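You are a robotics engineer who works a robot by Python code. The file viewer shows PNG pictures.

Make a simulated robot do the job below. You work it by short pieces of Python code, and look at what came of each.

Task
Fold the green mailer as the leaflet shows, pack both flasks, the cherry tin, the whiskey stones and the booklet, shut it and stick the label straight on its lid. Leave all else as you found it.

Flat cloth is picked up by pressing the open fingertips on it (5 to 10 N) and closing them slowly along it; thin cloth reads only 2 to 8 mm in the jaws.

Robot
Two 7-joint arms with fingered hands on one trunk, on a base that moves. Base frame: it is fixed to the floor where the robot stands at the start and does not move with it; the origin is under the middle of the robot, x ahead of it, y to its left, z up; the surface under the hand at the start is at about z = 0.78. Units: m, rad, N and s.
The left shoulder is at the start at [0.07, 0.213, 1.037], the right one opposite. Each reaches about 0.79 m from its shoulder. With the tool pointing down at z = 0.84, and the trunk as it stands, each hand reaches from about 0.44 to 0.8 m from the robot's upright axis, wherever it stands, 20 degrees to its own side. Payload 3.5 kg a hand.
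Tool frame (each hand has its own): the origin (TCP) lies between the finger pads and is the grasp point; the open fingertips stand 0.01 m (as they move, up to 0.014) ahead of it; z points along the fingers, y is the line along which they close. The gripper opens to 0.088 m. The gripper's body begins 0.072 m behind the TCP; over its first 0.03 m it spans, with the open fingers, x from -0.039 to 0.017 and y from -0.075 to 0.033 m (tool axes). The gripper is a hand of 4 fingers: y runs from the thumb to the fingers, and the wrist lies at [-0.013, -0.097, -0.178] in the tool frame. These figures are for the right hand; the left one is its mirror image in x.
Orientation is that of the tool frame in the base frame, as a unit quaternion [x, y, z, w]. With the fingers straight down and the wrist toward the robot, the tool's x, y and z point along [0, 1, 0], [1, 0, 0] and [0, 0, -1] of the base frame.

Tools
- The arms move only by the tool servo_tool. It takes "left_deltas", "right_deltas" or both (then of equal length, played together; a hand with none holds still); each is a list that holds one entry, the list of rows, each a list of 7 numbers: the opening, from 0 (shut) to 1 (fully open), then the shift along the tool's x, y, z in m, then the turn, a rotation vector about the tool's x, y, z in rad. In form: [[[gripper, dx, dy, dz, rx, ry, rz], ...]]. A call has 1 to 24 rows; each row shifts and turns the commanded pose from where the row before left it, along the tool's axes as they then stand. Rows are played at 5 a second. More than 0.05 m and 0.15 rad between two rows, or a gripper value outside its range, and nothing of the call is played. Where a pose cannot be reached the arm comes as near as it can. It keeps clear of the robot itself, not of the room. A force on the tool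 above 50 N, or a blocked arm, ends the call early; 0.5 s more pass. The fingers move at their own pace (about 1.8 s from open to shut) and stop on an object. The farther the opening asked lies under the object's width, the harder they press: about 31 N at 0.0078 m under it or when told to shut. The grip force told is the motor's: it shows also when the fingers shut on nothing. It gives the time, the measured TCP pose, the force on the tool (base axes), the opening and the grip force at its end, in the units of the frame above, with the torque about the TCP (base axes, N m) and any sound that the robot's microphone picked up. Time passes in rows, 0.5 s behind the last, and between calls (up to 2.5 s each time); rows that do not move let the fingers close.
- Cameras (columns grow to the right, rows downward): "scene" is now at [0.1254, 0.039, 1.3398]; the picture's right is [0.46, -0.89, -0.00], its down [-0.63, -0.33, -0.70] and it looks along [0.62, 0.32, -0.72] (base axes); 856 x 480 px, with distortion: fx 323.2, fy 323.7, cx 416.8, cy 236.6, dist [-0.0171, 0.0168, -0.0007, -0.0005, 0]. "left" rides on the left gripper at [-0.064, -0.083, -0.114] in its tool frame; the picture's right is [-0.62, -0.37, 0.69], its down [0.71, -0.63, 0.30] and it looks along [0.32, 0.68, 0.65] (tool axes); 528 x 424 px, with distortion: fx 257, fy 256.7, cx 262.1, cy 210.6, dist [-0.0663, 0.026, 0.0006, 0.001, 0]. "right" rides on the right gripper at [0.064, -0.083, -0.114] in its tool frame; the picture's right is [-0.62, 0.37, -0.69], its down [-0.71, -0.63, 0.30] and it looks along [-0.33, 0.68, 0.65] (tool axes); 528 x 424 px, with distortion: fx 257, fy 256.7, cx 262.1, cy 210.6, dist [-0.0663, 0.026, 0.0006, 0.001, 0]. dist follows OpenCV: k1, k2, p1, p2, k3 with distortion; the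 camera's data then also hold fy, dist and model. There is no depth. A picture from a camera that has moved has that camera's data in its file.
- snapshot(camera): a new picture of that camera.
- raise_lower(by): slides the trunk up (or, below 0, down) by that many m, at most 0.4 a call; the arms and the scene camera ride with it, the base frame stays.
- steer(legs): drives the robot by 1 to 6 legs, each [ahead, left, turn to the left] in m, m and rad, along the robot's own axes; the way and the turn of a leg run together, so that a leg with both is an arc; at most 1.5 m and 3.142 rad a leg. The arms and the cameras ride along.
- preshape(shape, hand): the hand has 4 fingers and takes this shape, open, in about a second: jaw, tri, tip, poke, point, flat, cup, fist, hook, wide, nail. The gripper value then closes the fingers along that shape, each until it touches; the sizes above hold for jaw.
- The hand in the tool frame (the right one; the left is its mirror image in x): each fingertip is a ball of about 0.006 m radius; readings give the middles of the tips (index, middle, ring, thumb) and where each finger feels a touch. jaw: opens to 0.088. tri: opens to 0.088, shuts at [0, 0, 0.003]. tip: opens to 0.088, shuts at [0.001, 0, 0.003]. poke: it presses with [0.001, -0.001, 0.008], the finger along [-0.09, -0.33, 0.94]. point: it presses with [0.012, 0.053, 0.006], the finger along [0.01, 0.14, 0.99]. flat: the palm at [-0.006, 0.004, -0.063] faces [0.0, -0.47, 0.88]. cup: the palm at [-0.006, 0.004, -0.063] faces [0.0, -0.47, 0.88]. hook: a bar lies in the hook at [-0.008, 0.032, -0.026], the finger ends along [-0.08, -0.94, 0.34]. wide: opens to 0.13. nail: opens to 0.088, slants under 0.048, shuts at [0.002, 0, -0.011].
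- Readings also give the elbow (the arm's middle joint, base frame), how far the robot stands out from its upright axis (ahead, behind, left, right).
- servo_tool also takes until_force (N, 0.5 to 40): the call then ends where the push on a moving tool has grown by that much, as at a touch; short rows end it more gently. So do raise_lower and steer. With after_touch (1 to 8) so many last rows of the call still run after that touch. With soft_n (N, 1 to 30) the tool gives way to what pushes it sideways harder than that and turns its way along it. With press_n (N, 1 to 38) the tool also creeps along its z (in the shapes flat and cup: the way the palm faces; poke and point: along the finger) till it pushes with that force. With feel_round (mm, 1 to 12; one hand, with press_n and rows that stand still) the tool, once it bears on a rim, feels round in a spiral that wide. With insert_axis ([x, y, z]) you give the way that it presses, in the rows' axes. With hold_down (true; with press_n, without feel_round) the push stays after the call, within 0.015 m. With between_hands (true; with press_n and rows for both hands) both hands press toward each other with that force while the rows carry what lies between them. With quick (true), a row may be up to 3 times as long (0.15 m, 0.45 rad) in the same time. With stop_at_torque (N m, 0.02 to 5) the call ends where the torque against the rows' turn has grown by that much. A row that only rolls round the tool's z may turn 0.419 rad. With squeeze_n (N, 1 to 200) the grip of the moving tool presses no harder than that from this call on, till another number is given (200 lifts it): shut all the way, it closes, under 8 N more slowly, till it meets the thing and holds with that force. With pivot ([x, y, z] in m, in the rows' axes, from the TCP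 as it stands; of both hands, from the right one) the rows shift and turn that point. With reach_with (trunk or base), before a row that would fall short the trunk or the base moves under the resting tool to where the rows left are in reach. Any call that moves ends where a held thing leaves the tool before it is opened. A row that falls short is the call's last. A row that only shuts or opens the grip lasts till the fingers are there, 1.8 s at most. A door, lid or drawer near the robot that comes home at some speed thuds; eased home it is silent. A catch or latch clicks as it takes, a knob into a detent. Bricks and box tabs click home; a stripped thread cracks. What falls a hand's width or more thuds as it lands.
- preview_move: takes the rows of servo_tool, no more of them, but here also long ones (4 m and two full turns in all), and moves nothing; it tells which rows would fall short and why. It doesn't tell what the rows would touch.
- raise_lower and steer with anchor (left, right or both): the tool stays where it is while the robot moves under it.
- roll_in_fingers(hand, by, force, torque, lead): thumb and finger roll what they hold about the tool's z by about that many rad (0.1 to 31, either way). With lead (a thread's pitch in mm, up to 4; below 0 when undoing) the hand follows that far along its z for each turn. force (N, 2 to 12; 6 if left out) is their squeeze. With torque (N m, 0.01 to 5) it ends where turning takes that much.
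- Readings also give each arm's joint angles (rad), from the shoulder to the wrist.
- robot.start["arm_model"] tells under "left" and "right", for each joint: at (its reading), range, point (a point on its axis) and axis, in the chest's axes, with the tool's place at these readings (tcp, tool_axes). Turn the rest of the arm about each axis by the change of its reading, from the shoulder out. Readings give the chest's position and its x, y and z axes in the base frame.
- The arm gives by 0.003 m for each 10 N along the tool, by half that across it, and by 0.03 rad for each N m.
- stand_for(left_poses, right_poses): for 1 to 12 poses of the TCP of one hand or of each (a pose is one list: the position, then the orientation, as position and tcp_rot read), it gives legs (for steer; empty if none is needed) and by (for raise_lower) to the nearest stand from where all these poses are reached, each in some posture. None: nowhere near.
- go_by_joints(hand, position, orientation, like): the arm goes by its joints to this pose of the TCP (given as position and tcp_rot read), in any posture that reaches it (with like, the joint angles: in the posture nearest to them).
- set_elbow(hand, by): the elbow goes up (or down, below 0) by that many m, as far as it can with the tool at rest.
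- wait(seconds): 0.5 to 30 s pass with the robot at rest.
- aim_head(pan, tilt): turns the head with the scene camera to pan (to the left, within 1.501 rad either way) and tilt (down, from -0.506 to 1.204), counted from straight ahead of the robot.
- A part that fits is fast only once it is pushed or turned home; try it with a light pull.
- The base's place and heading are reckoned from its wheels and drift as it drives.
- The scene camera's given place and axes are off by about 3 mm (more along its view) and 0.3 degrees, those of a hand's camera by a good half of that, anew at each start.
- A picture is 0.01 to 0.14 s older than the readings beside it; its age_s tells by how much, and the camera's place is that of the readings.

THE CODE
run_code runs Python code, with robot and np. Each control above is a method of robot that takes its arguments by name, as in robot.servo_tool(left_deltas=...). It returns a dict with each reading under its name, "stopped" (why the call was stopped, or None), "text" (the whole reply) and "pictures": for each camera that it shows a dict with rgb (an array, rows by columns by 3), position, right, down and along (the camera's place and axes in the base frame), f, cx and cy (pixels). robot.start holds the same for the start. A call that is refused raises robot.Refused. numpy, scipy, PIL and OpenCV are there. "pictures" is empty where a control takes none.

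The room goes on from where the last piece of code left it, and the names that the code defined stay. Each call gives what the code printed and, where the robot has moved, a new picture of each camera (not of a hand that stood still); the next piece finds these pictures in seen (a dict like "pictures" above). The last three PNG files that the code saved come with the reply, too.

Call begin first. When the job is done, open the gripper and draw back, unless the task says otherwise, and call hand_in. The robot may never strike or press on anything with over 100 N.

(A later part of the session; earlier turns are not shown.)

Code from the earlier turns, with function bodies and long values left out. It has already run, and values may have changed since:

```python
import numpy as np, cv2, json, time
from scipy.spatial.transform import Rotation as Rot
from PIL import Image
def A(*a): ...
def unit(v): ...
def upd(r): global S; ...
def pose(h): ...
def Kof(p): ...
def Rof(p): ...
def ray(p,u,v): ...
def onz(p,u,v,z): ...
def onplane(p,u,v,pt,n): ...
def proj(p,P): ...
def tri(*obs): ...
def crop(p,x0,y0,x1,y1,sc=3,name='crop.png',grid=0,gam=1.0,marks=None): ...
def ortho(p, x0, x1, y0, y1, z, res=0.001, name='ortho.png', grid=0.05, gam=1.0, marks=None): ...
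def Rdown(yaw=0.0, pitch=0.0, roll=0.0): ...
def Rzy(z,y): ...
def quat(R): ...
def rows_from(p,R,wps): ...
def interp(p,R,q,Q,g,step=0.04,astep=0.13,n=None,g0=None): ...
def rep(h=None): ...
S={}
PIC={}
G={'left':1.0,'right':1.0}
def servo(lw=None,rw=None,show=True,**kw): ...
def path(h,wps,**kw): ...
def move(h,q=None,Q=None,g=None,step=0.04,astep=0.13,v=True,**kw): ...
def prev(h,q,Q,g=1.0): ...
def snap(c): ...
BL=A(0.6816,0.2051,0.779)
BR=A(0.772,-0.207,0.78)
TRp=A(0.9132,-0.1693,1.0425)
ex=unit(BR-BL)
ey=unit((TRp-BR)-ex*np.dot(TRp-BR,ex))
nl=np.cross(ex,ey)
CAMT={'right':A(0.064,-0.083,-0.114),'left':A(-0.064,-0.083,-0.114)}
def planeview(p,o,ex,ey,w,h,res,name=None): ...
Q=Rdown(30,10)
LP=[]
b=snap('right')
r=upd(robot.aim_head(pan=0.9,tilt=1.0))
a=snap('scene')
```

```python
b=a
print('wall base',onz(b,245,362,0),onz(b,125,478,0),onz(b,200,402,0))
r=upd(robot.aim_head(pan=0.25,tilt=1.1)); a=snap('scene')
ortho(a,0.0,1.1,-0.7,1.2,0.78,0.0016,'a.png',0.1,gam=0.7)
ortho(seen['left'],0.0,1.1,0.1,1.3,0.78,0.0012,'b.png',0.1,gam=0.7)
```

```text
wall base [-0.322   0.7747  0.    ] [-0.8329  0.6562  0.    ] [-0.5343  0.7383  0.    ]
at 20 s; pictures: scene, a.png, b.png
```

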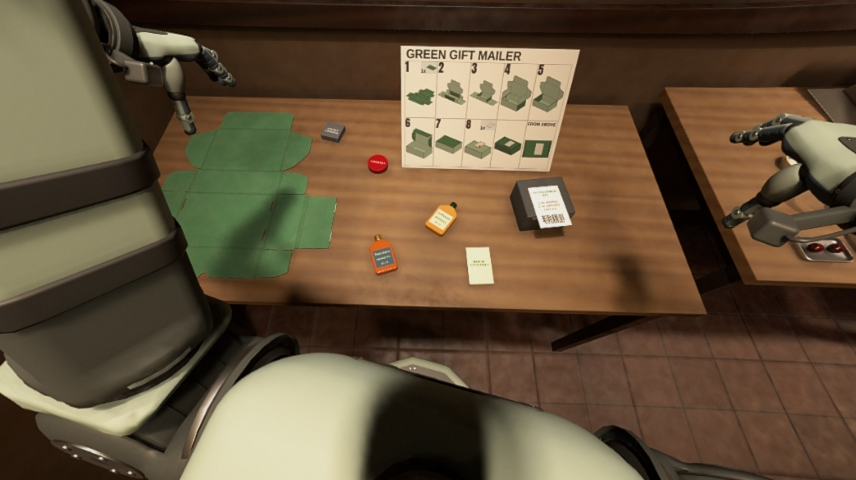

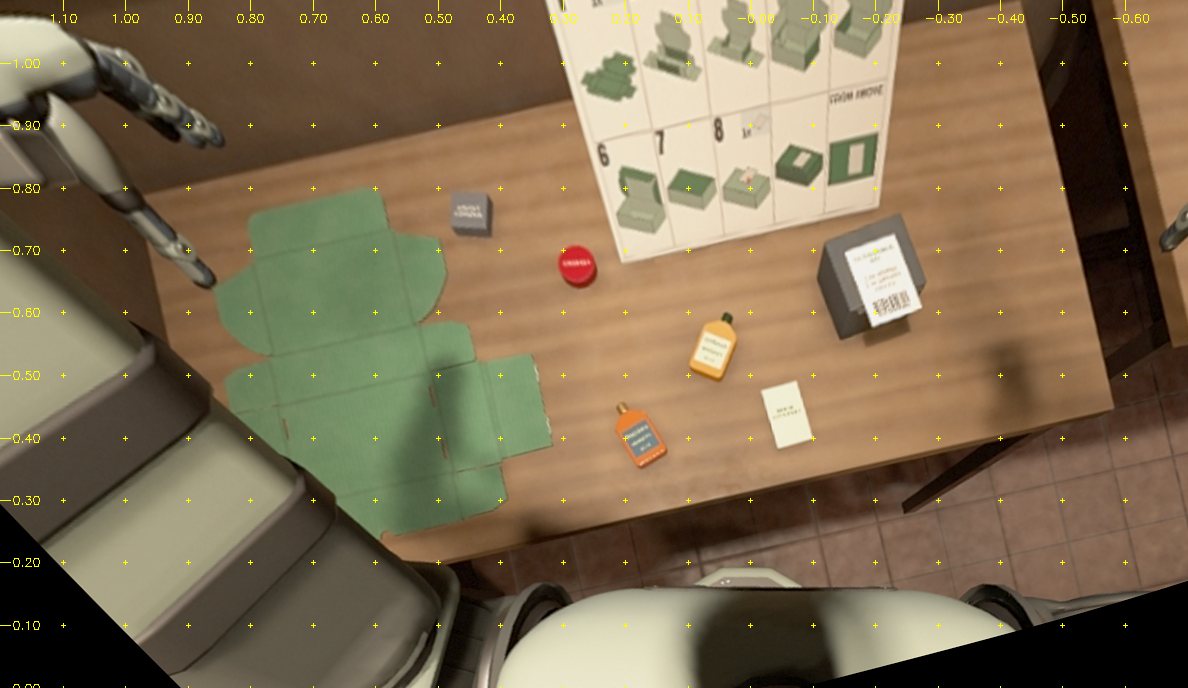

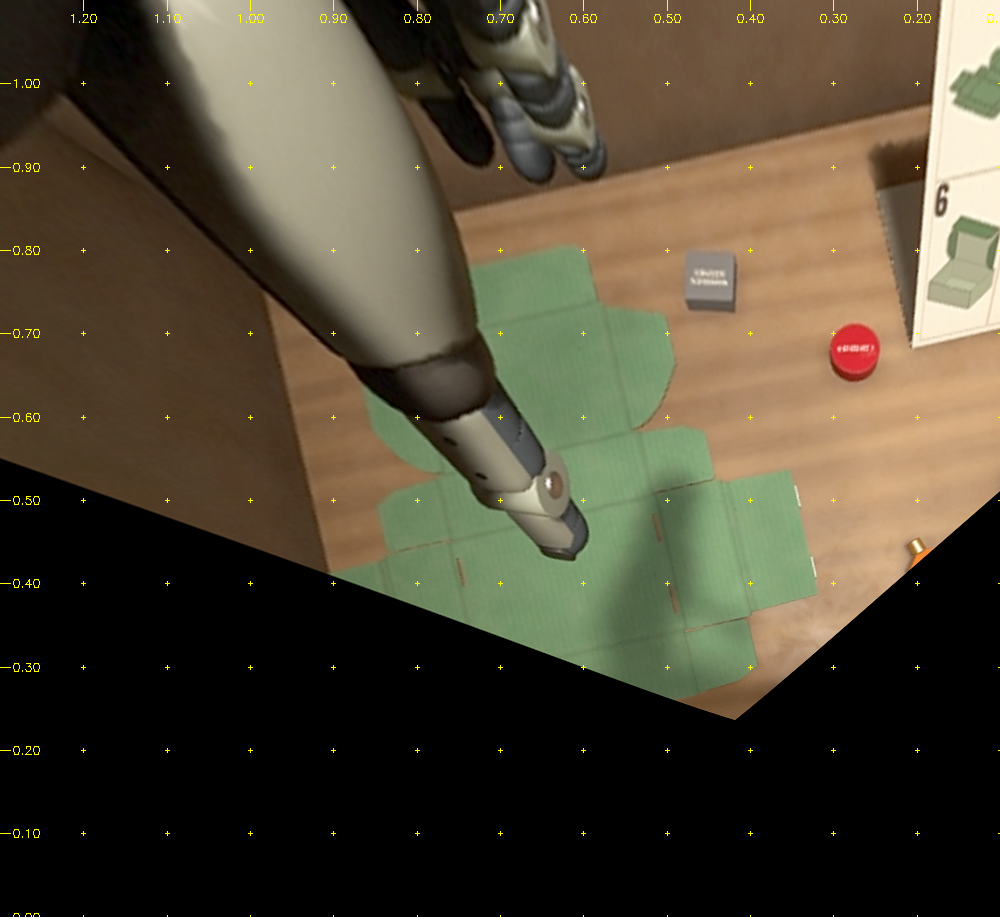

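```python
crop(a,180,280,720,380,2,'a.png',grid=20,gam=0.6)
pts=[(240,303),(400,307),(550,310.5),(705,314)]
W=[onz(a,u,v,0.78) for u,v in pts]; print(np.array(W))
W=np.array(W); print(np.degrees(np.arctan(-np.polyfit(W[:,1],W[:,0],1)[0])))
print('legs',onz(a,553,350,0),onz(a,250,335,0))
print('back',onz(a,190,97,0.78),onz(a,628,106,0.78))
print('base front',onz(a,415,358,0.25),onz(a,415,358,0.15),onz(a,415,358,0.35))
```

```text
[[ 0.2051  0.4624  0.78  ]
 [ 0.2888  0.1004  0.78  ]
 [ 0.3659 -0.2353  0.78  ]
 [ 0.4453 -0.5784  0.78  ]]
12.99269267531496
legs [ 0.4561 -0.526   0.    ] [0.1784 0.8201 0.    ]
back [0.7846 0.9542 0.78  ] [ 1.0977 -0.4341  0.78  ]
base front [0.2451 0.0566 0.25  ] [0.2554 0.0599 0.15  ] [0.2347 0.0533 0.35  ]
at 20 s; pictures: a.png
```

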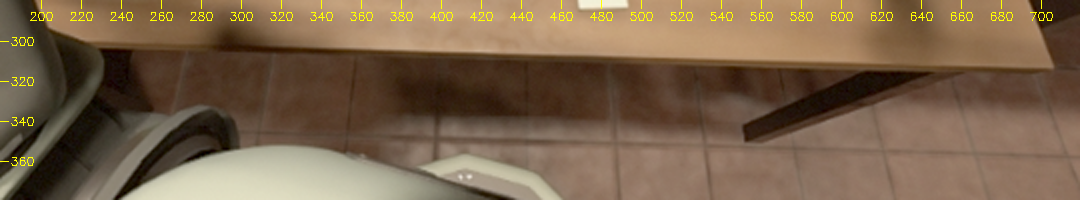

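```python
lib3 = r'''
TH=np.radians(13.0); RT=Rot.from_euler('z',TH).as_matrix()   # table frame -> base frame
def cvpic(p):
    p=dict(p)
    for k in('position','right','down','along'): p[k]=RT.T@np.array(p[k],float)
    return p
def upd(r):
    for k,v in r.items():
        if k in('pictures','text'): continue
        if k.endswith('_position') or k.endswith('_elbow') or k.endswith('_contact_force') or k.endswith('_moment') or k=='chest position':
            v=np.round(RT.T@np.array(v,float),4)
        elif k.endswith('_tcp_rot'): v=np.round(Rot.from_matrix(RT.T@Rot.from_quat(v).as_matrix()).as_quat(),4)
        elif k=='chest axes': v=(RT.T@np.array(v,float).T).T
        elif k=='robot x, y, heading':
            q=RT.T@A(v[0],v[1],0); v=np.round(A(q[0],q[1],v[2]-TH),4)
        S[k]=v
    for c,p in (r.get('pictures') or {}).items(): PIC[c]=cvpic(p)
    S['text']=r.get('text'); S['last']=r
    return r
def snap(c):
    upd(robot.snapshot(camera=c)); return PIC[c]
AM=robot.start['arm_model']
def fk(h,q,full=False):
    m=AM[h]; Rm=np.eye(3); t=np.zeros(3); pts=[]; axs=[]
    for i in range(7):
        a=Rm@np.array(m['axis'][i]); a/=np.linalg.norm(a); c=Rm@np.array(m['point'][i])+t
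        pts.append(c); axs.append(a)
        Ri=Rot.from_rotvec(a*(q[i]-m['at'][i])).as_matrix(); Rm=Ri@Rm; t=Ri@(t-c)+c
    p=Rm@np.array(m['tcp'])+t; R=Rm@np.array(m['tool_axes']).T
    return (p,R,np.array(pts),np.array(axs)) if full else (p,R)
def chest(): return np.array(S['chest position'],float),np.array(S['chest axes'],float).T
def ik(h,p,R,q0=None,ch=None,it=80,margin=0.03):
    cp,cR=ch if ch is not None else chest()
    p=cR.T@(np.asarray(p)-cp); R=cR.T@R
    lo,hi=np.array(AM[h]['range']).T; lo=lo+margin; hi=hi-margin
    q=np.clip(np.array(S[h+'_joint angles'] if q0 is None else q0,float),lo,hi)
    for k in range(it):
        a,B,pts,axs=fk(h,q,True); e=np.r_[p-a,0.2*Rot.from_matrix(R@B.T).as_rotvec()]
        if np.linalg.norm(e)<2e-4: break
        J=np.r_[np.cross(axs,a-pts).T,0.2*axs.T]; free=np.ones(7)
        for _ in range(3):
            Jf=J*free; dq=Jf.T@np.linalg.solve(Jf@Jf.T+1e-4*np.eye(6),e)
            bad=((q<=lo+1e-6)&(dq<0))|((q>=hi-1e-6)&(dq>0))
            if not bad.any(): break
            free[bad]=0
        m=np.abs(dq).max(); q=np.clip(q+dq*min(1,0.3/max(m,1e-9)),lo,hi)
    a,B,pts,axs=fk(h,q,True)
    return q,float(np.linalg.norm(p-a)),float(np.linalg.norm(Rot.from_matrix(R@B.T).as_rotvec())),cp+pts@cR.T
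def gbj(h,p,R,like=None):
    kw={} if like is None else {'like':[float(a) for a in like]}
    r=upd(robot.go_by_joints(hand=h,position=[float(a) for a in RT@np.asarray(p)],orientation=quat(RT@R),**kw)); rep(h); return r
def st():
    rep(); print('base',S['robot x, y, heading'],'chest',S['chest position'],'out',S['stands out'],'elb',S['left_elbow'],S['right_elbow']); print('qL',S['left_joint angles'],'qR',S['right_joint angles'])
def drive(u,v,hd=0.,**kw):
    x,y,t=S['robot x, y, heading']; d=Rot.from_euler('z',-t).as_matrix()@A(u-x,v-y,0); legs=[]
    if abs(hd-t)>0.01:
        legs.append([0,0,float(hd-t)]); d=Rot.from_euler('z',-hd).as_matrix()@A(u-x,v-y,0)
    if np.linalg.norm(d)>0.003: legs.append([float(d[0]),float(d[1]),0])
    r=upd(robot.steer(legs=legs,**kw)); st(); return r
'''
open('lib3.py','w').write(lib3); exec(lib3)
upd(robot.wait(seconds=0.5)); st()
for h in ('left','right'):
    p,R=fk(h,S[h+'_joint angles']); cp,cR=chest(); print(cp+cR@p,pose(h)[0])
    p,R,pts,axs=fk(h,np.zeros(7),True); print(p,R,pts,axs,sep='\n')
```

```text
left p [0.4788 0.2924 1.196 ] q [ 0.783   0.622  -0.0009 -0.0011] F [0.3224 0.9519 0.3   ] M [-0.0097  0.0022 -0.01  ] w 0.0875 gf 0.1 jaw
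right p [ 0.3486 -0.3678  1.219 ] q [0.7711 0.6125 0.1094 0.1352] F [-0.1573  0.6521 -0.3   ] M [-0.0097  0.0022 -0.01  ] w 0.0878 gf 0.0 jaw
base [-0.0004  0.0021 -0.2269] chest [ 0.0032 -0.0005  1.2344] out [0.479, 0.265, 0.452, 0.554] elb [0.2347 0.1506 1.5017] [ 0.0017 -0.5007  1.3407]
qL [2.733, -0.143, -1.194, 2.098, -1.063, -0.298, -0.361] qR [2.869, 1.265, 1.059, 2.48, 1.363, 0.119, -0.389]
[0.4769 0.2935 1.1984] [0.4788 0.2924 1.196 ]
[ 0.0396  0.2    -0.7889]
[[-0.0001  0.8003 -0.5996]
 [ 1.      0.0007  0.0008]
 [ 0.0011 -0.5996 -0.8003]]
[[ 0.067   0.1443  0.0005]
 [ 0.067   0.2118  0.0006]
 [ 0.0672  0.2119 -0.088 ]
 [ 0.0389  0.2121 -0.2947]
 [ 0.0684  0.2124 -0.5162]
 [ 0.0687  0.2125 -0.5885]
 [ 0.0688  0.2125 -0.6435]]
[[ 0.     -1.     -0.0011]
 [ 1.      0.      0.0029]
 [-0.0029 -0.0011  1.    ]
 [-0.      1.      0.0011]
 [ 1.      0.0001  0.0029]
 [ 0.0001 -1.     -0.0012]
 [-0.0029 -0.0012  1.    ]]
[ 0.3462 -0.3677  1.2206] [ 0.3486 -0.3678  1.219 ]
[ 0.0395 -0.2005 -0.7894]
[[-0.0001  0.8004 -0.5995]
 [ 1.      0.0007  0.0009]
 [ 0.0012 -0.5995 -0.8004]]
[[ 0.067  -0.1465  0.0002]
 [ 0.067  -0.214   0.0001]
 [ 0.0672 -0.2139 -0.0884]
 [ 0.0389 -0.2136 -0.2951]
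 [ 0.0684 -0.2134 -0.5166]
 [ 0.0686 -0.2133 -0.589 ]
 [ 0.0687 -0.2133 -0.644 ]]
[[ 0.     -1.     -0.0011]
 [-1.      0.     -0.0028]
 [ 0.0028  0.0011 -1.    ]
 [-0.      1.      0.0011]
 [-1.     -0.0001 -0.0028]
 [ 0.0001 -1.     -0.0011]
 [ 0.0029  0.0011 -1.    ]]
at 21 s; pictures: scene
```

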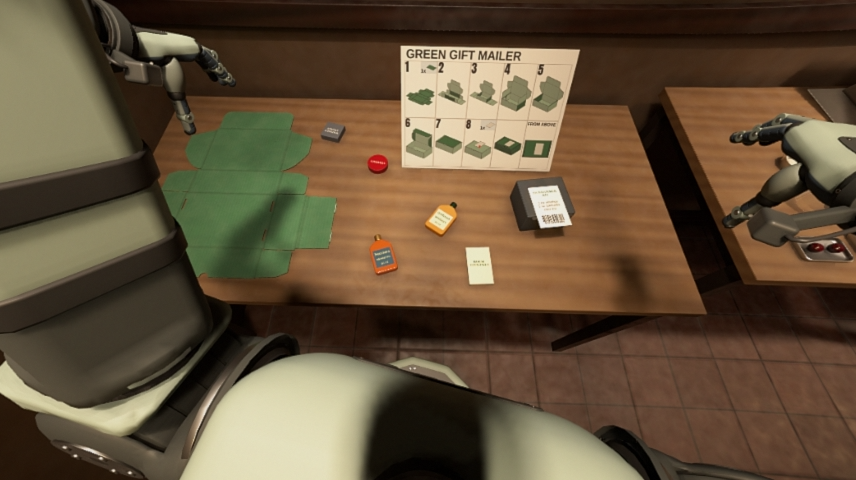

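```python
drive(0.0,0.2,0.0)
for p,R in [([0.42,0.55,1.0],Rdown(0,0)),([0.35,0.55,1.0],Rdown(-20,20)),([0.3,0.6,1.0],Rdown(0,30))]:
    print(ik('left',p,R))
```

```text
left p [0.4011 0.589  1.1967] q [ 0.7072  0.707  -0.0009 -0.0011] F [-0.06   -0.7046 -0.4   ] M [-0.0097  0.0022 -0.01  ] w 0.0875 gf 0.1 jaw
right p [ 0.4205 -0.0833  1.2194] q [0.6971 0.6954 0.1228 0.1237] F [ 0.2023 -0.4572 -0.4   ] M [-0.0607  0.0038 -0.03  ] w 0.0878 gf 0.0 jaw
base [ 0.0012  0.2005 -0.0049] chest [0.0026 0.1955 1.2343] out [0.479, 0.265, 0.454, 0.552] elb [0.196  0.3902 1.5021] [ 0.1134 -0.2922  1.3421]
qL [2.733, -0.141, -1.194, 2.098, -1.063, -0.298, -0.363] qR [2.869, 1.264, 1.059, 2.48, 1.363, 0.119, -0.389]
(array([ 2.2775, -0.0038, -0.8768,  2.2411, -0.9579,  0.3561, -0.5278]), 9.313038023620743e-06, 5.6280027616458304e-05, array([[0.07  , 0.3396, 1.2346],
       [0.0702, 0.4071, 1.2347],
       [0.1375, 0.4065, 1.2922],
       [0.3066, 0.4274, 1.4125],
       [0.2997, 0.5753, 1.2451],
       [0.3231, 0.5627, 1.1778],
       [0.3562, 0.5626, 1.1339]]))
(array([ 2.4788,  0.7147, -1.0239,  2.3688, -1.2633,  0.1016, -1.6588]), 1.6246520837913552e-05, 0.00015608979417972485, array([[0.07  , 0.3396, 1.2346],
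       [0.0702, 0.4071, 1.2347],
       [0.1115, 0.465 , 1.2875],
       [0.2097, 0.6187, 1.3886],
       [0.157 , 0.6414, 1.1726],
       [0.2116, 0.6138, 1.1339],
       [0.255 , 0.598 , 1.104 ]]))
(array([ 2.796 ,  1.0863, -1.4401,  2.4573, -1.4361,  0.1253, -1.961 ]), 1.246639990294914e-05, 0.00013533376213134253, array([[0.07  , 0.3396, 1.2346],
       [0.0702, 0.4071, 1.2347],
       [0.0844, 0.4854, 1.2736],
       [0.1124, 0.6814, 1.3391],
       [0.0598, 0.6209, 1.1304],
       [0.1272, 0.6127, 1.1055],
       [0.1778, 0.6126, 1.0841]]))
at 24 s; pictures: scene, right, left
```

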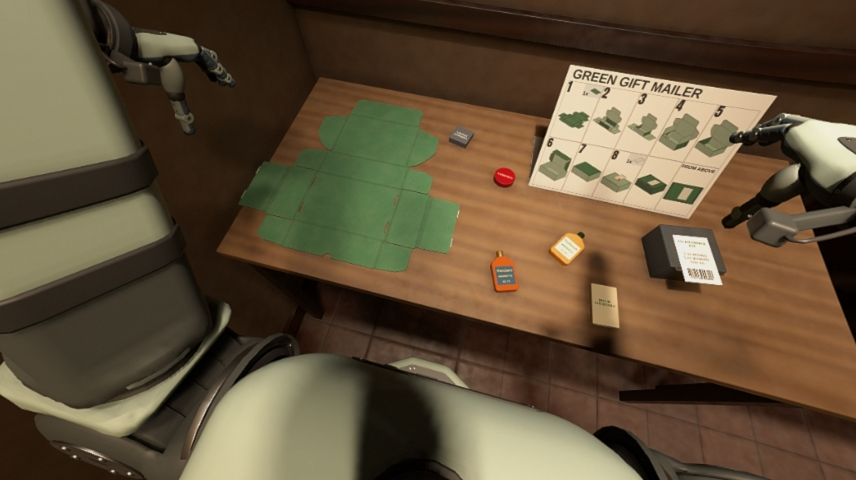

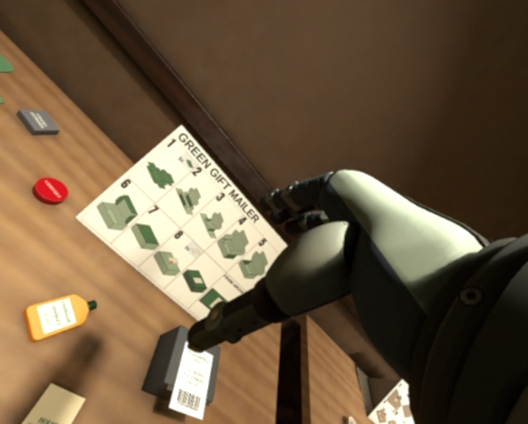

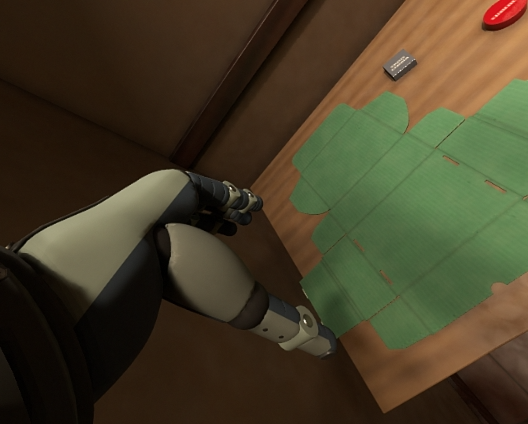

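```python
l=snap('left'); s=snap('scene')
ortho(l,0.28,1.0,0.15,0.87,0.782,0.0007,'a.png',0.05,gam=0.8)
ortho(s,0.28,1.0,-0.45,0.87,0.782,0.001,'b.png',0.1,gam=0.8)
L0=l; S0=s
```

```text
at 24 s; pictures: a.png, b.png
```

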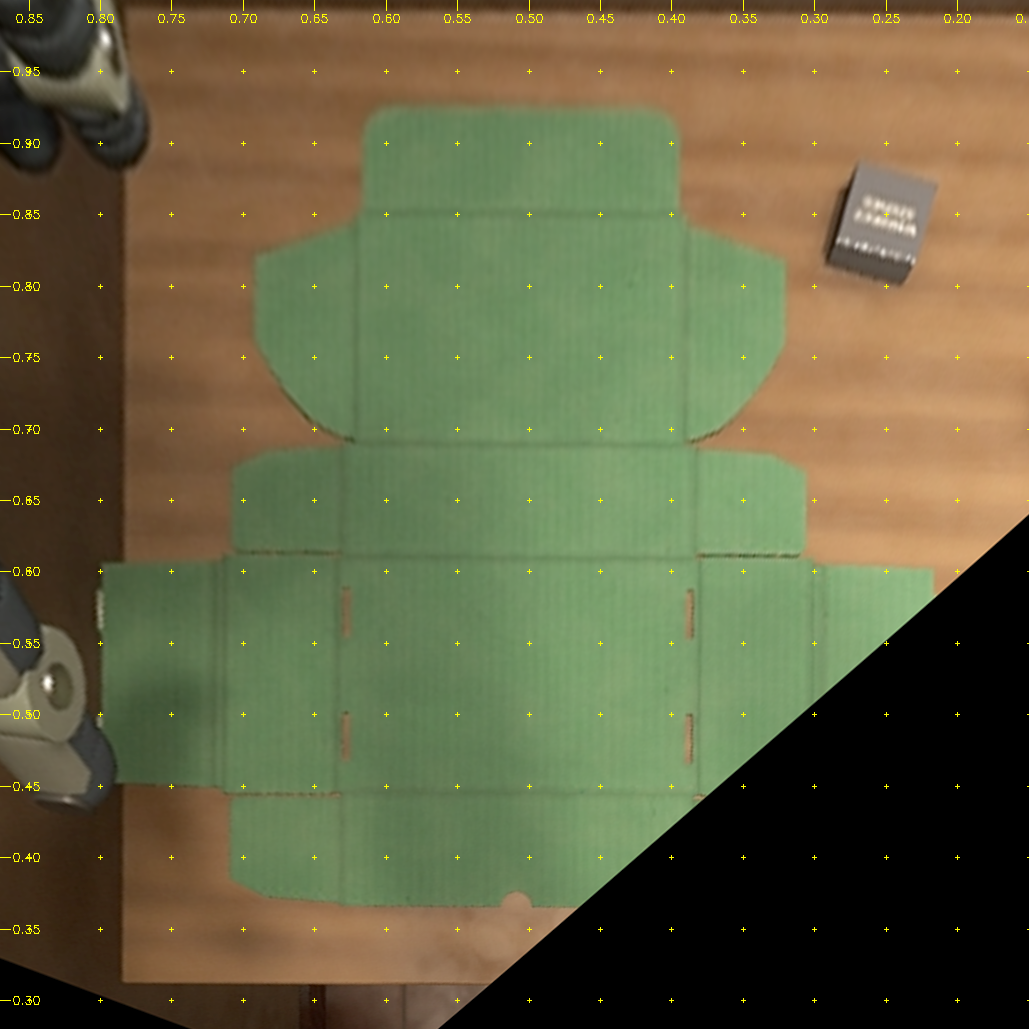

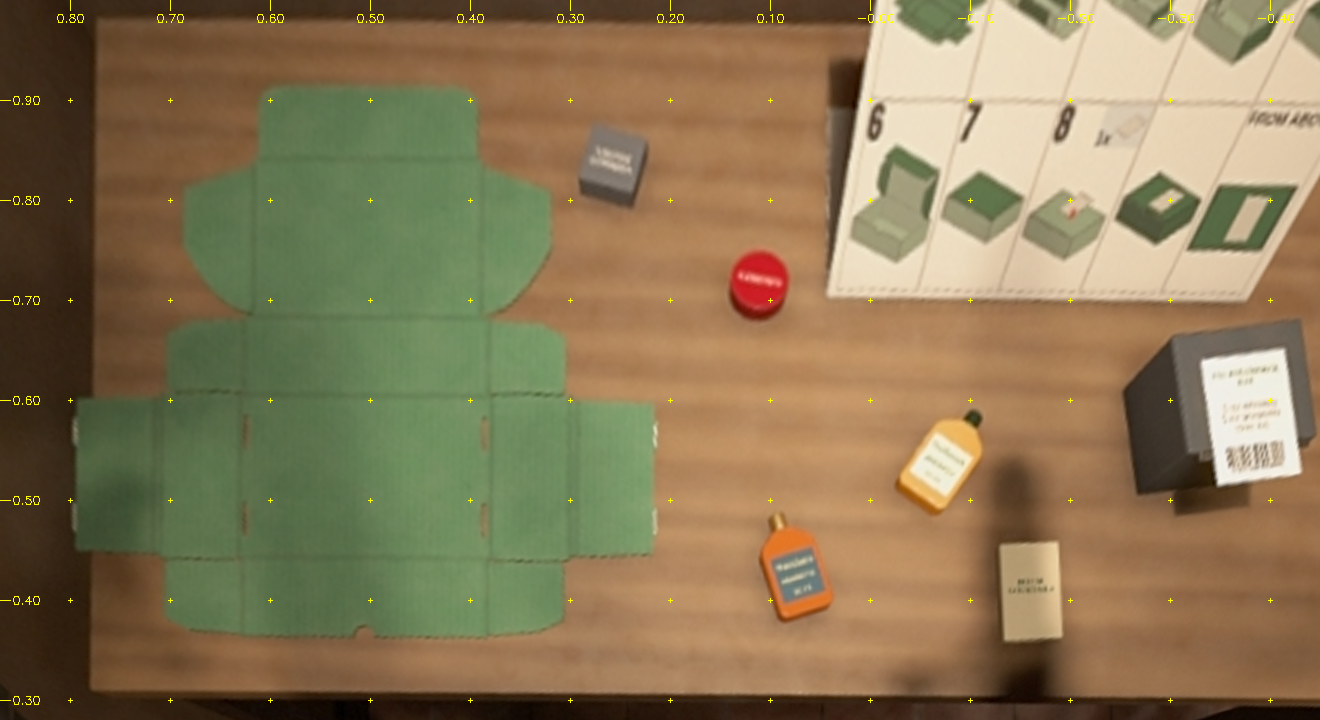

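```python
Q=Rzy([0,1,0],[0.75,0,0.66]); print(Q)
q=A(0.40,0.22,1.27)
print(ik('right',q,Q))
prev('right',q,Q)
```

```text
[[-0.6606  0.7507  0.    ]
 [ 0.      0.      1.    ]
 [ 0.7507  0.6606  0.    ]]
(array([ 1.7907,  0.8033,  0.9215,  2.3522, -0.9632,  0.2538, -0.98  ]), 1.2523057084603112e-06, 8.383677596269842e-06, array([[ 0.0692,  0.0488,  1.2344],
       [ 0.069 , -0.0187,  1.2344],
       [ 0.1288, -0.0826,  1.2477],
       [ 0.2884, -0.2157,  1.2657],
       [ 0.32  , -0.0199,  1.1627],
       [ 0.3356,  0.0421,  1.1966],
       [ 0.3605,  0.0861,  1.2184]]))
right hand would fall short: row 1 (row 1: joint 4 at its end (1 is at the shoulder); short by 0.244 m and 1.274 rad; another posture of the arm reaches the last pose; with reach_with the robot looks for a place from which the rows are in reach)
right fingertips at the last pose, as now bent (base frame): [[0.373, 0.312, 1.307], [0.383, 0.315, 1.297], [0.393, 0.314, 1.287], [0.304, 0.295, 1.238]]
at 24 s; pictures: scene
```

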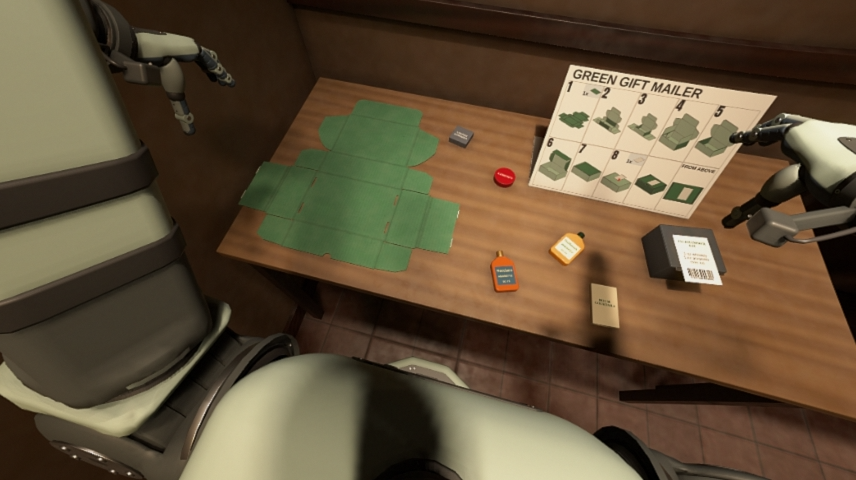

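```python
qq=ik('right',q,Q)[0]
gbj('right',q,Q,like=qq)
upd(robot.aim_head(pan=0.0,tilt=0.75))
def handview(p,h,x=0.0,y=(-0.13,0.11),z=(-0.20,0.03),res=0.0005):
    t,R=pose(h)
    # picture right = tool y, picture down = tool z
    c=planeview(p,t+R@A(x,y[0],z[1]),R[:,1],-R[:,2],y[1]-y[0],z[1]-z[0],res)
    c=(255*(c/255.)**0.7).astype(np.uint8)
    for yy in np.arange(-0.12,0.11,0.02):
        for zz in np.arange(-0.2,0.03,0.02):
            cv2.drawMarker(c,(int((yy-y[0])/res),int((zz-z[0])/res)),(255,0,0) if abs(yy)<1e-6 or abs(zz)<1e-6 else (255,255,0),cv2.MARKER_CROSS,5,1)
    return c
def grip(h,g,n=1,**kw):
    p,R=pose(h); return path(h,[(p,R,g)]*n,**kw)
ims=[]; HS={}
for shp,g in [('jaw',1),('jaw',0),('nail',0.5),('nail',0),('point',None),('poke',None)]:
    upd(robot.preshape(shape=shp,hand='right')); G['right']=1.0
    if g is not None: grip('right',g)
    upd(robot.wait(seconds=0.5))
    s=snap('scene'); c=handview(s,'right'); cv2.putText(c,'%s %s'%(shp,g),(5,20),0,.7,(255,255,255),2); ims.append(c); HS[(shp,g)]=(s,pose('right'))
    print(shp,g,S['right_fingertips'],S['right_grip_width'])
Image.fromarray(np.vstack([np.hstack(ims[:3]),np.hstack(ims[3:])])).save('a.png')
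```

```text
Traceback (most recent call last):
  File "code14", line 3, in <module>
    gbj('right',q,Q,like=qq)
    ~~~^^^^^^^^^^^^^^^^^^^^^
Refused: it found no way there; nothing moved
at 24 s; pictures: scene
```

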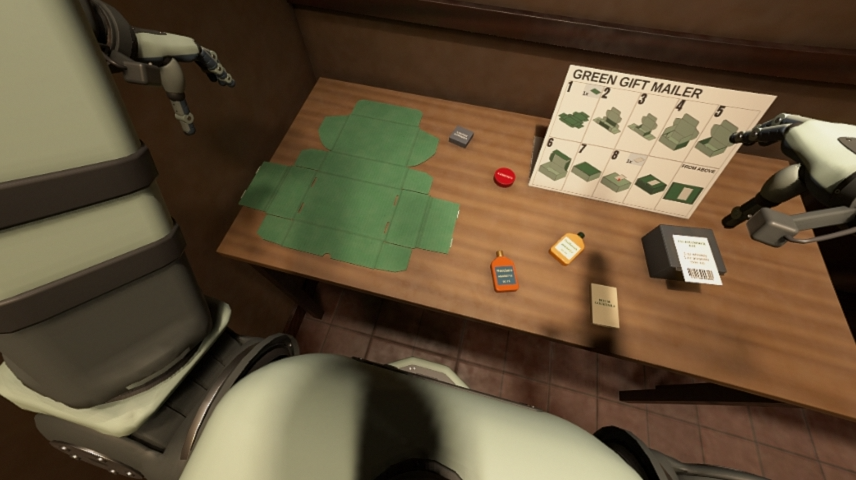

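```python
lib4=r'''
def fkw(h,q):
    cp,cR=chest(); p,R=fk(h,q); return cp+cR@p,cR@R
def jwps(h,q,Q,qg=None,n=8):
    q0=np.array(S[h+'_joint angles']); qg=ik(h,q,Q)[0] if qg is None else qg
    out=[fkw(h,q0+(qg-q0)*i/n) for i in range(1,n)]+[(np.asarray(q,float),Q)]
    return out
def dense(h,pts,g=None,step=0.04,astep=0.13):
    p,R=pose(h); w=[]; g=G[h] if g is None else g
    for it in pts:
        q,Q=it[0],it[1]; gg=it[2] if len(it)>2 else g
        w+=interp(p,R,q,Q,gg,step,astep); p,R=np.asarray(q,float),Q
    return w
def prevs(h,pts):
    r=robot.preview_move(**{h+'_deltas':[rows_from(*pose(h),[(np.asarray(a[0],float),a[1],G[h]) for a in pts])]}); t=r['text'].split('\n')[0]; print(t); return t.startswith('every')
def through(h,pts,g=None,step=0.04,astep=0.13,v=True,**kw):
    r=path(h,dense(h,pts,g,step,astep),**kw); q,Q=pts[-1][:2]; p,R=pose(h)
    if v: print(h,'at',p,'err mm',np.round((p-q)*1000,1),'ang %.1f'%np.degrees(np.linalg.norm(Rot.from_matrix(R.T@Q).as_rotvec())),'F',S[h+'_contact_force'],'w',S[h+'_grip_width'],'STOP: '+str(r['stopped']) if r['stopped'] else '')
    return r
def grip(h,g,n=1,**kw):
    p,R=pose(h); return path(h,[(p,R,g)]*n,**kw)
def shape(h,s):
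    upd(robot.preshape(shape=s,hand=h)); G[h]=1.0
'''
open('lib4.py','w').write(lib4); exec(lib4)
q=A(0.44,0.2,1.25)
pts=jwps('right',q,Q)
for p,R in pts: print(p,R[:,2])
ok=prevs('right',pts)
```

```text
[ 0.4335 -0.0167  1.204 ] [ 0.293   0.1704 -0.9408]
[0.4383 0.0488 1.1938] [ 0.2234  0.3454 -0.9115]
[0.4368 0.1065 1.1918] [ 0.1446  0.5158 -0.8444]
[0.4327 0.1534 1.1977] [ 0.068   0.6726 -0.7369]
[0.4293 0.1873 1.2098] [ 0.0057  0.807  -0.5906]
[0.4291 0.2067 1.2251] [-0.0314  0.9108 -0.4117]
[0.4328 0.2108 1.2398] [-0.0349  0.977  -0.2104]
[0.44 0.2  1.25] [0. 1. 0.]
every row is in reach
at 24 s; pictures: scene
```

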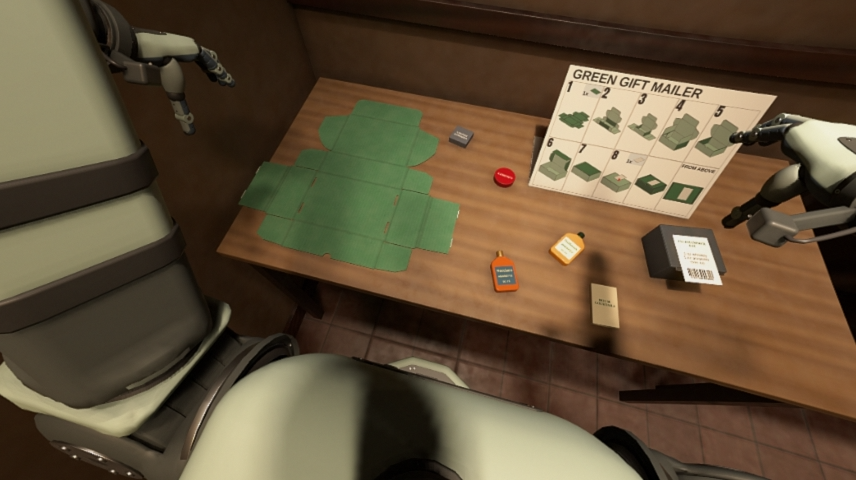

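```python
through('right',pts)
upd(robot.aim_head(pan=0.0,tilt=0.75))
def handview(p,h,x=0.0,y=(-0.13,0.11),z=(-0.20,0.03),res=0.0005):
    t,R=pose(h)
    c=planeview(p,t+R@A(x,y[0],z[1]),R[:,1],-R[:,2],y[1]-y[0],z[1]-z[0],res)
    c=(255*(c/255.)**0.7).astype(np.uint8)
    for yy in np.arange(-0.12,0.11,0.02):
        for zz in np.arange(-0.2,0.03,0.02):
            cv2.drawMarker(c,(int((yy-y[0])/res),int((zz-z[0])/res)),(255,0,0) if abs(yy)<1e-6 or abs(zz)<1e-6 else (255,255,0),cv2.MARKER_CROSS,5,1)
    return c
ims=[]; HS={}
for shp,g in [('jaw',1),('jaw',0),('nail',0.5),('nail',0),('point',None),('poke',None)]:
    shape('right',shp)
    if g is not None: grip('right',g)
    upd(robot.wait(seconds=0.5))
    s=snap('scene'); c=handview(s,'right'); cv2.putText(c,'%s %s'%(shp,g),(5,20),0,.7,(255,255,255),2); ims.append(c); HS[(shp,g)]=(s,pose('right'))
    print(shp,g,S['right_fingertips'],S['right_grip_width'])
Image.fromarray(np.vstack([np.hstack(ims[:3]),np.hstack(ims[3:])])).save('a.png')
```

```text
right at [0.4404 0.1989 1.2509] err mm [ 0.4 -1.1  0.9] ang 0.3 F [0.8695 0.2098 0.3   ] w 0.0878 
jaw 1 [[0.0051, 0.049, 0.0019], [-0.0086, 0.0502, 0.0031], [-0.0225, 0.0498, 0.0003], [0.0002, -0.0499, 0.0006]] 0.0878
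jaw 0 [[0.004, -0.0008, 0.0017], [-0.009, 0.0009, 0.0026], [-0.0232, 0.0016, 0.0001], [-0.0008, 0.0027, 0.0002]] 0.0001
nail 0.5 [[0.0006, 0.0283, -0.0115], [-0.0075, -0.0032, -0.04], [-0.0213, -0.0056, -0.0461], [0.0004, -0.0275, -0.0121]] 0.044
nail 0 [[0.0041, 0.001, -0.011], [-0.0061, -0.0021, -0.0443], [-0.0211, -0.0061, -0.0506], [0.0023, -0.0047, -0.012]] 0.0001
point None [[0.0124, 0.0531, 0.0001], [-0.0084, -0.0055, -0.0477], [-0.0209, -0.0081, -0.0524], [0.014, 0.0251, -0.0239]] 0.0806
poke None [[0.0022, 0.0004, 0.0031], [-0.0072, -0.0032, -0.0385], [-0.0209, -0.0051, -0.0453], [0.0053, -0.0028, -0.034]] 0.0002
at 48 s; pictures: scene, right, a.png
```

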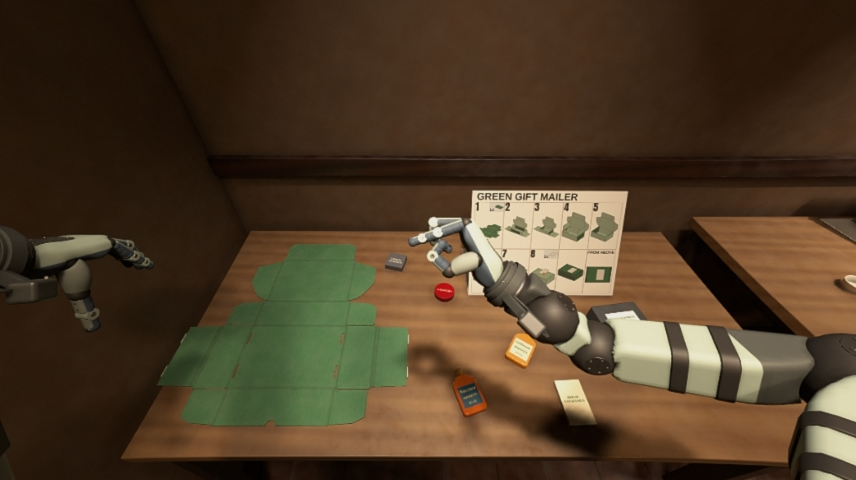

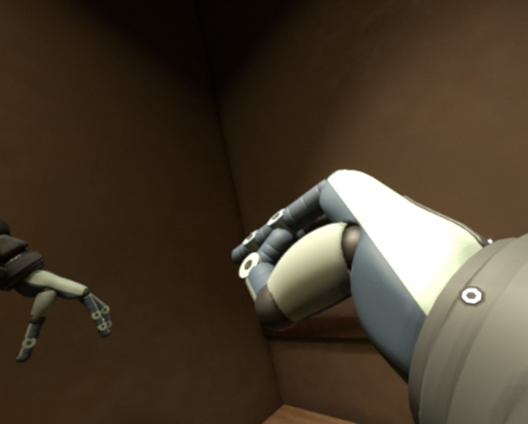

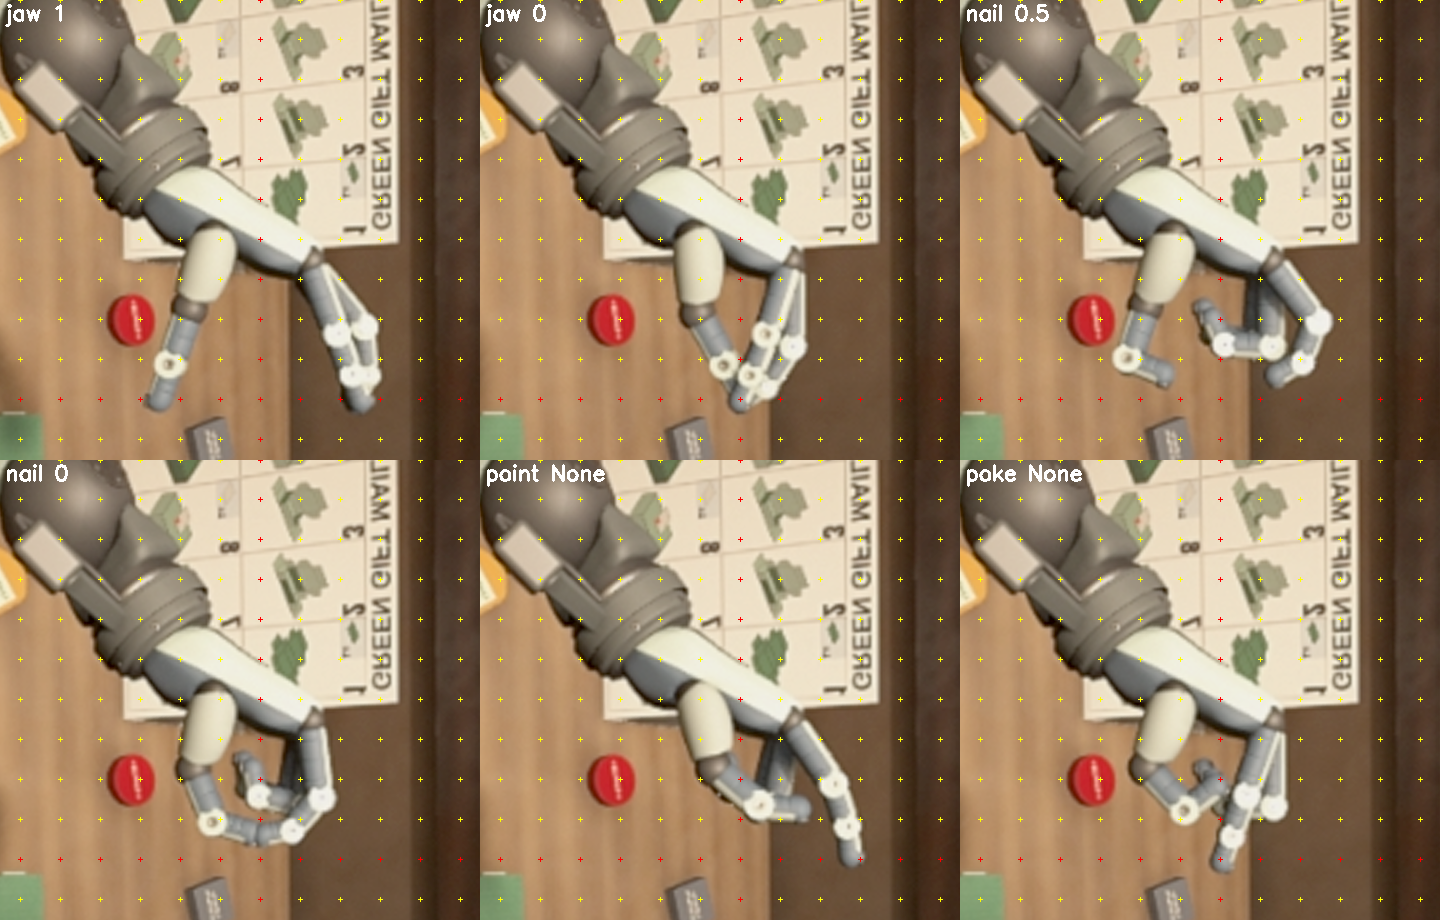

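```python
ims=[]
for shp,g in [('wide',1),('flat',None),('hook',1),('tip',0.3),('jaw',0.4),('nail',0.25)]:
    shape('right',shp)
    if g is not None: grip('right',g)
    upd(robot.wait(seconds=0.5))
    s=snap('scene'); c=handview(s,'right'); cv2.putText(c,'%s %s'%(shp,g),(5,20),0,.7,(255,255,255),2); ims.append(c); HS[(shp,g)]=(s,pose('right'))
    print(shp,g,S['right_fingertips'],S['right_grip_width'])
Image.fromarray(np.vstack([np.hstack(ims[:3]),np.hstack(ims[3:])])).save('a.png')
r=snap('right'); crop(r,200,170,360,340,6,'b.png',gam=0.7)
```

```text
wide 1 [[0.0053, 0.0701, -0.0121], [-0.0097, 0.07, -0.0113], [-0.0237, 0.0722, -0.0139], [0.0005, -0.0714, -0.0131]] 0.1299
flat None [[0.0099, 0.0807, -0.0216], [-0.0089, 0.0893, -0.0159], [-0.0277, 0.0823, -0.0192], [0.0347, 0.047, -0.0397]] 0.0
hook 1 [[0.0071, 0.028, -0.0146], [-0.0089, 0.031, -0.0087], [-0.0232, 0.0258, -0.013], [0.0409, 0.0409, -0.0347]] 0.0399
tip 0.3 [[0.0001, 0.0196, 0.0029], [-0.0086, -0.0028, -0.0394], [-0.0213, -0.0068, -0.046], [0.0009, -0.0197, 0.0026]] 0.0234
jaw 0.4 [[0.0054, 0.023, 0.0027], [-0.0092, 0.0235, 0.0031], [-0.0237, 0.0237, 0.0006], [0.0004, -0.0245, 0.0033]] 0.0352
nail 0.25 [[0.0019, 0.0173, -0.0097], [-0.0074, -0.0033, -0.0396], [-0.0216, -0.0048, -0.0474], [0.0017, -0.018, -0.0121]] 0.0224
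at 63 s; pictures: scene, right, a.png, b.png
```

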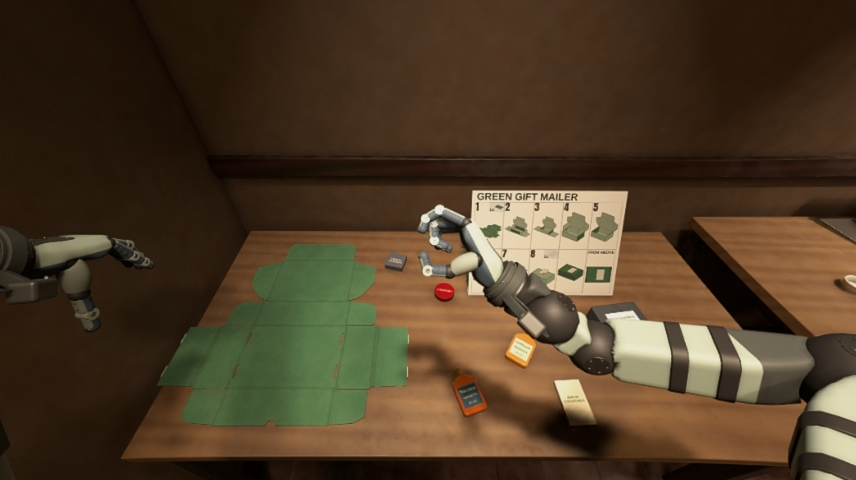

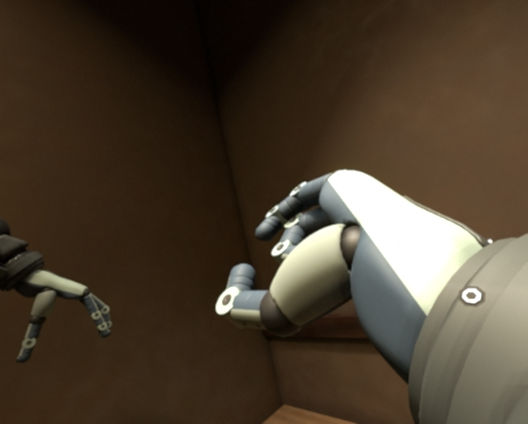

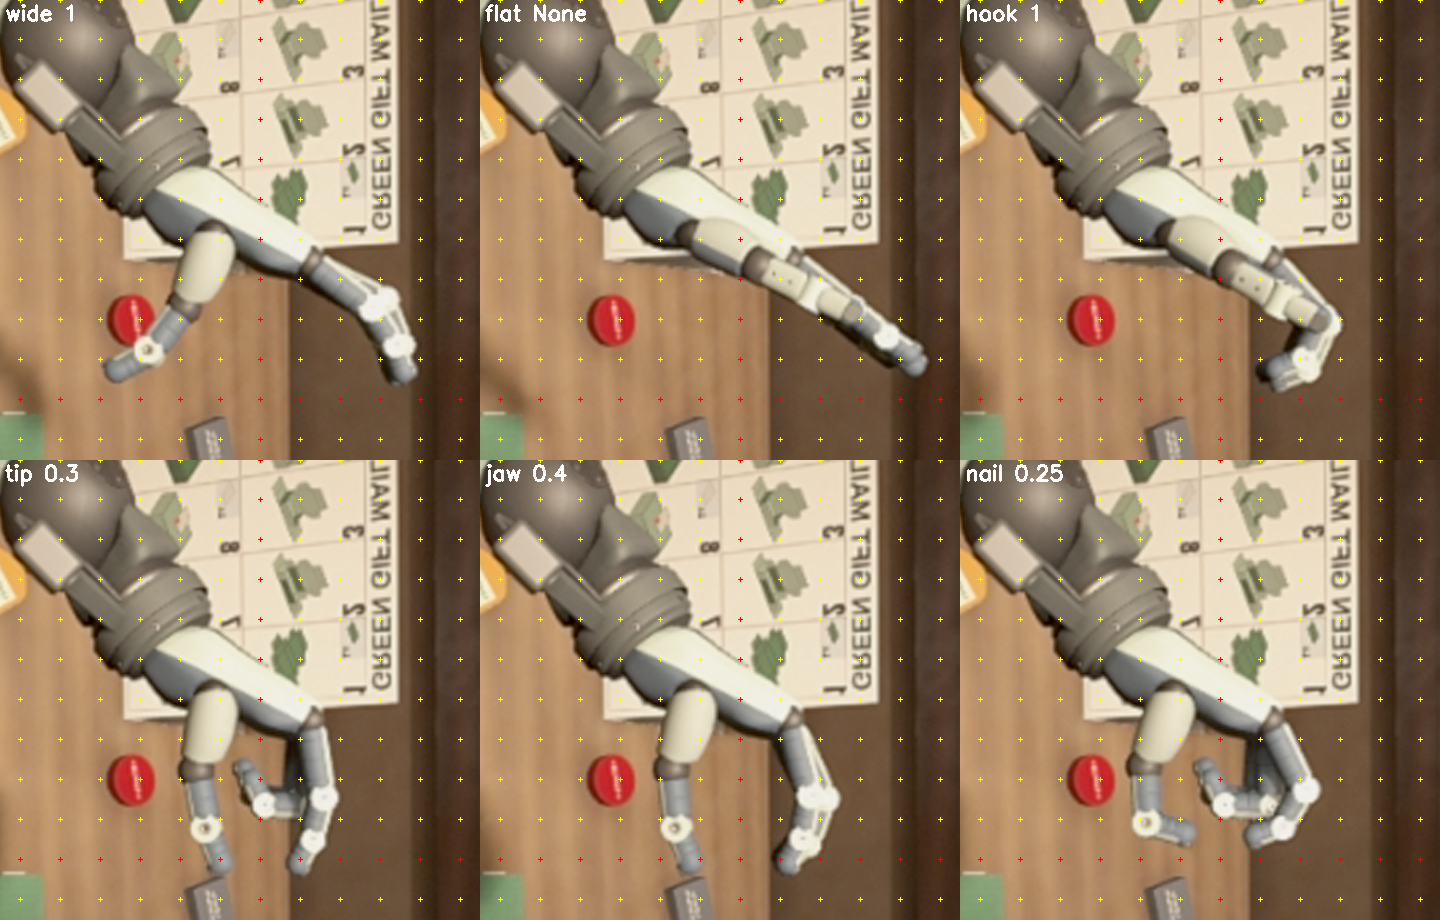

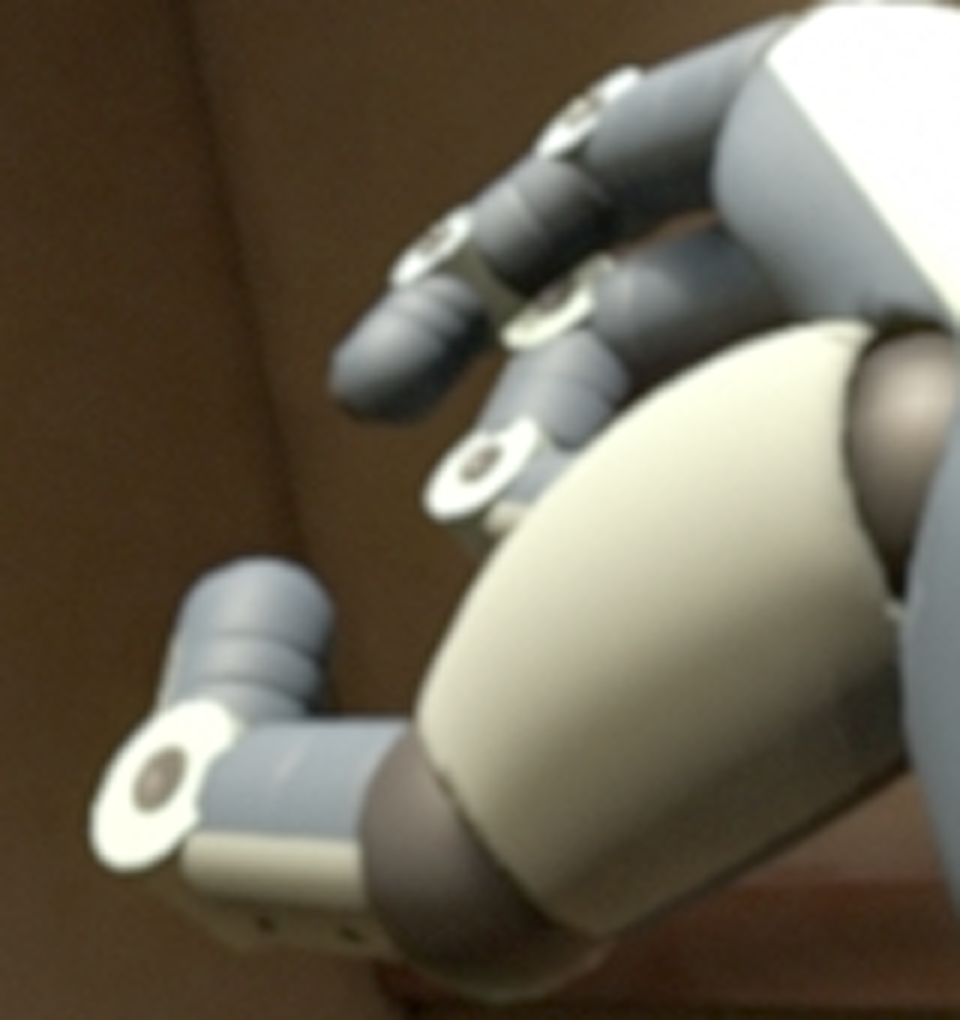

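```python
shape('right','jaw')
q=A(0.46,0.02,0.98); Q=Rdown(0,0)
pts=jwps('right',q,Q,ik('right',q,Q,q0=[2.2,0.3,0.9,2.0,0.9,0,0])[0])
for p,R in pts: print(p,R[:,2])
if prevs('right',pts): through('right',pts)
st()
upd(robot.aim_head(pan=0.0,tilt=1.0))
```

```text
[0.4294 0.2273 1.2052] [-0.0795  0.9817 -0.1731]
[0.4217 0.2421 1.1536] [-0.139   0.9268 -0.3488]
[0.4164 0.2401 1.1016] [-0.1759  0.8377 -0.5171]
[0.4153 0.2215 1.0534] [-0.1876  0.717  -0.6713]
[0.4196 0.1872 1.0133] [-0.1736  0.5681 -0.8044]
[0.4293 0.1397 0.9856] [-0.135   0.3951 -0.9087]
[0.4434 0.0825 0.9737] [-0.0753  0.2034 -0.9762]
[0.46 0.02 0.98] [ 0.  0. -1.]
every row is in reach
right at [0.4595 0.0167 0.9821] err mm [-0.5 -3.3  2.1] ang 0.4 F [-0.1274  0.3373  1.3   ] w 0.0832 
left p [0.4024 0.5884 1.1971] q [ 0.7076  0.7066 -0.0009 -0.0011] F [ 0.2099  0.4647 -0.4   ] M [-0.0022 -0.0097 -0.03  ] w 0.0875 gf 0.0 jaw
right p [0.4595 0.0167 0.9821] q [ 0.7092  0.705  -0.0008 -0.0021] F [-0.1274  0.3373  1.3   ] M [ 0.0052 -0.0217 -0.01  ] w 0.0832 gf 0.1 jaw
base [ 0.0013  0.2003 -0.0049] chest [0.0025 0.1962 1.2343] out [0.524, 0.265, 0.453, 0.434] elb [0.1966 0.3929 1.5036] [ 0.2913 -0.164   1.3677]
qL [2.735, -0.143, -1.196, 2.1, -1.063, -0.3, -0.365] qR [2.201, 0.581, 0.698, 2.251, 0.822, 0.517, -0.098]
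at 69 s; pictures: scene, right
```

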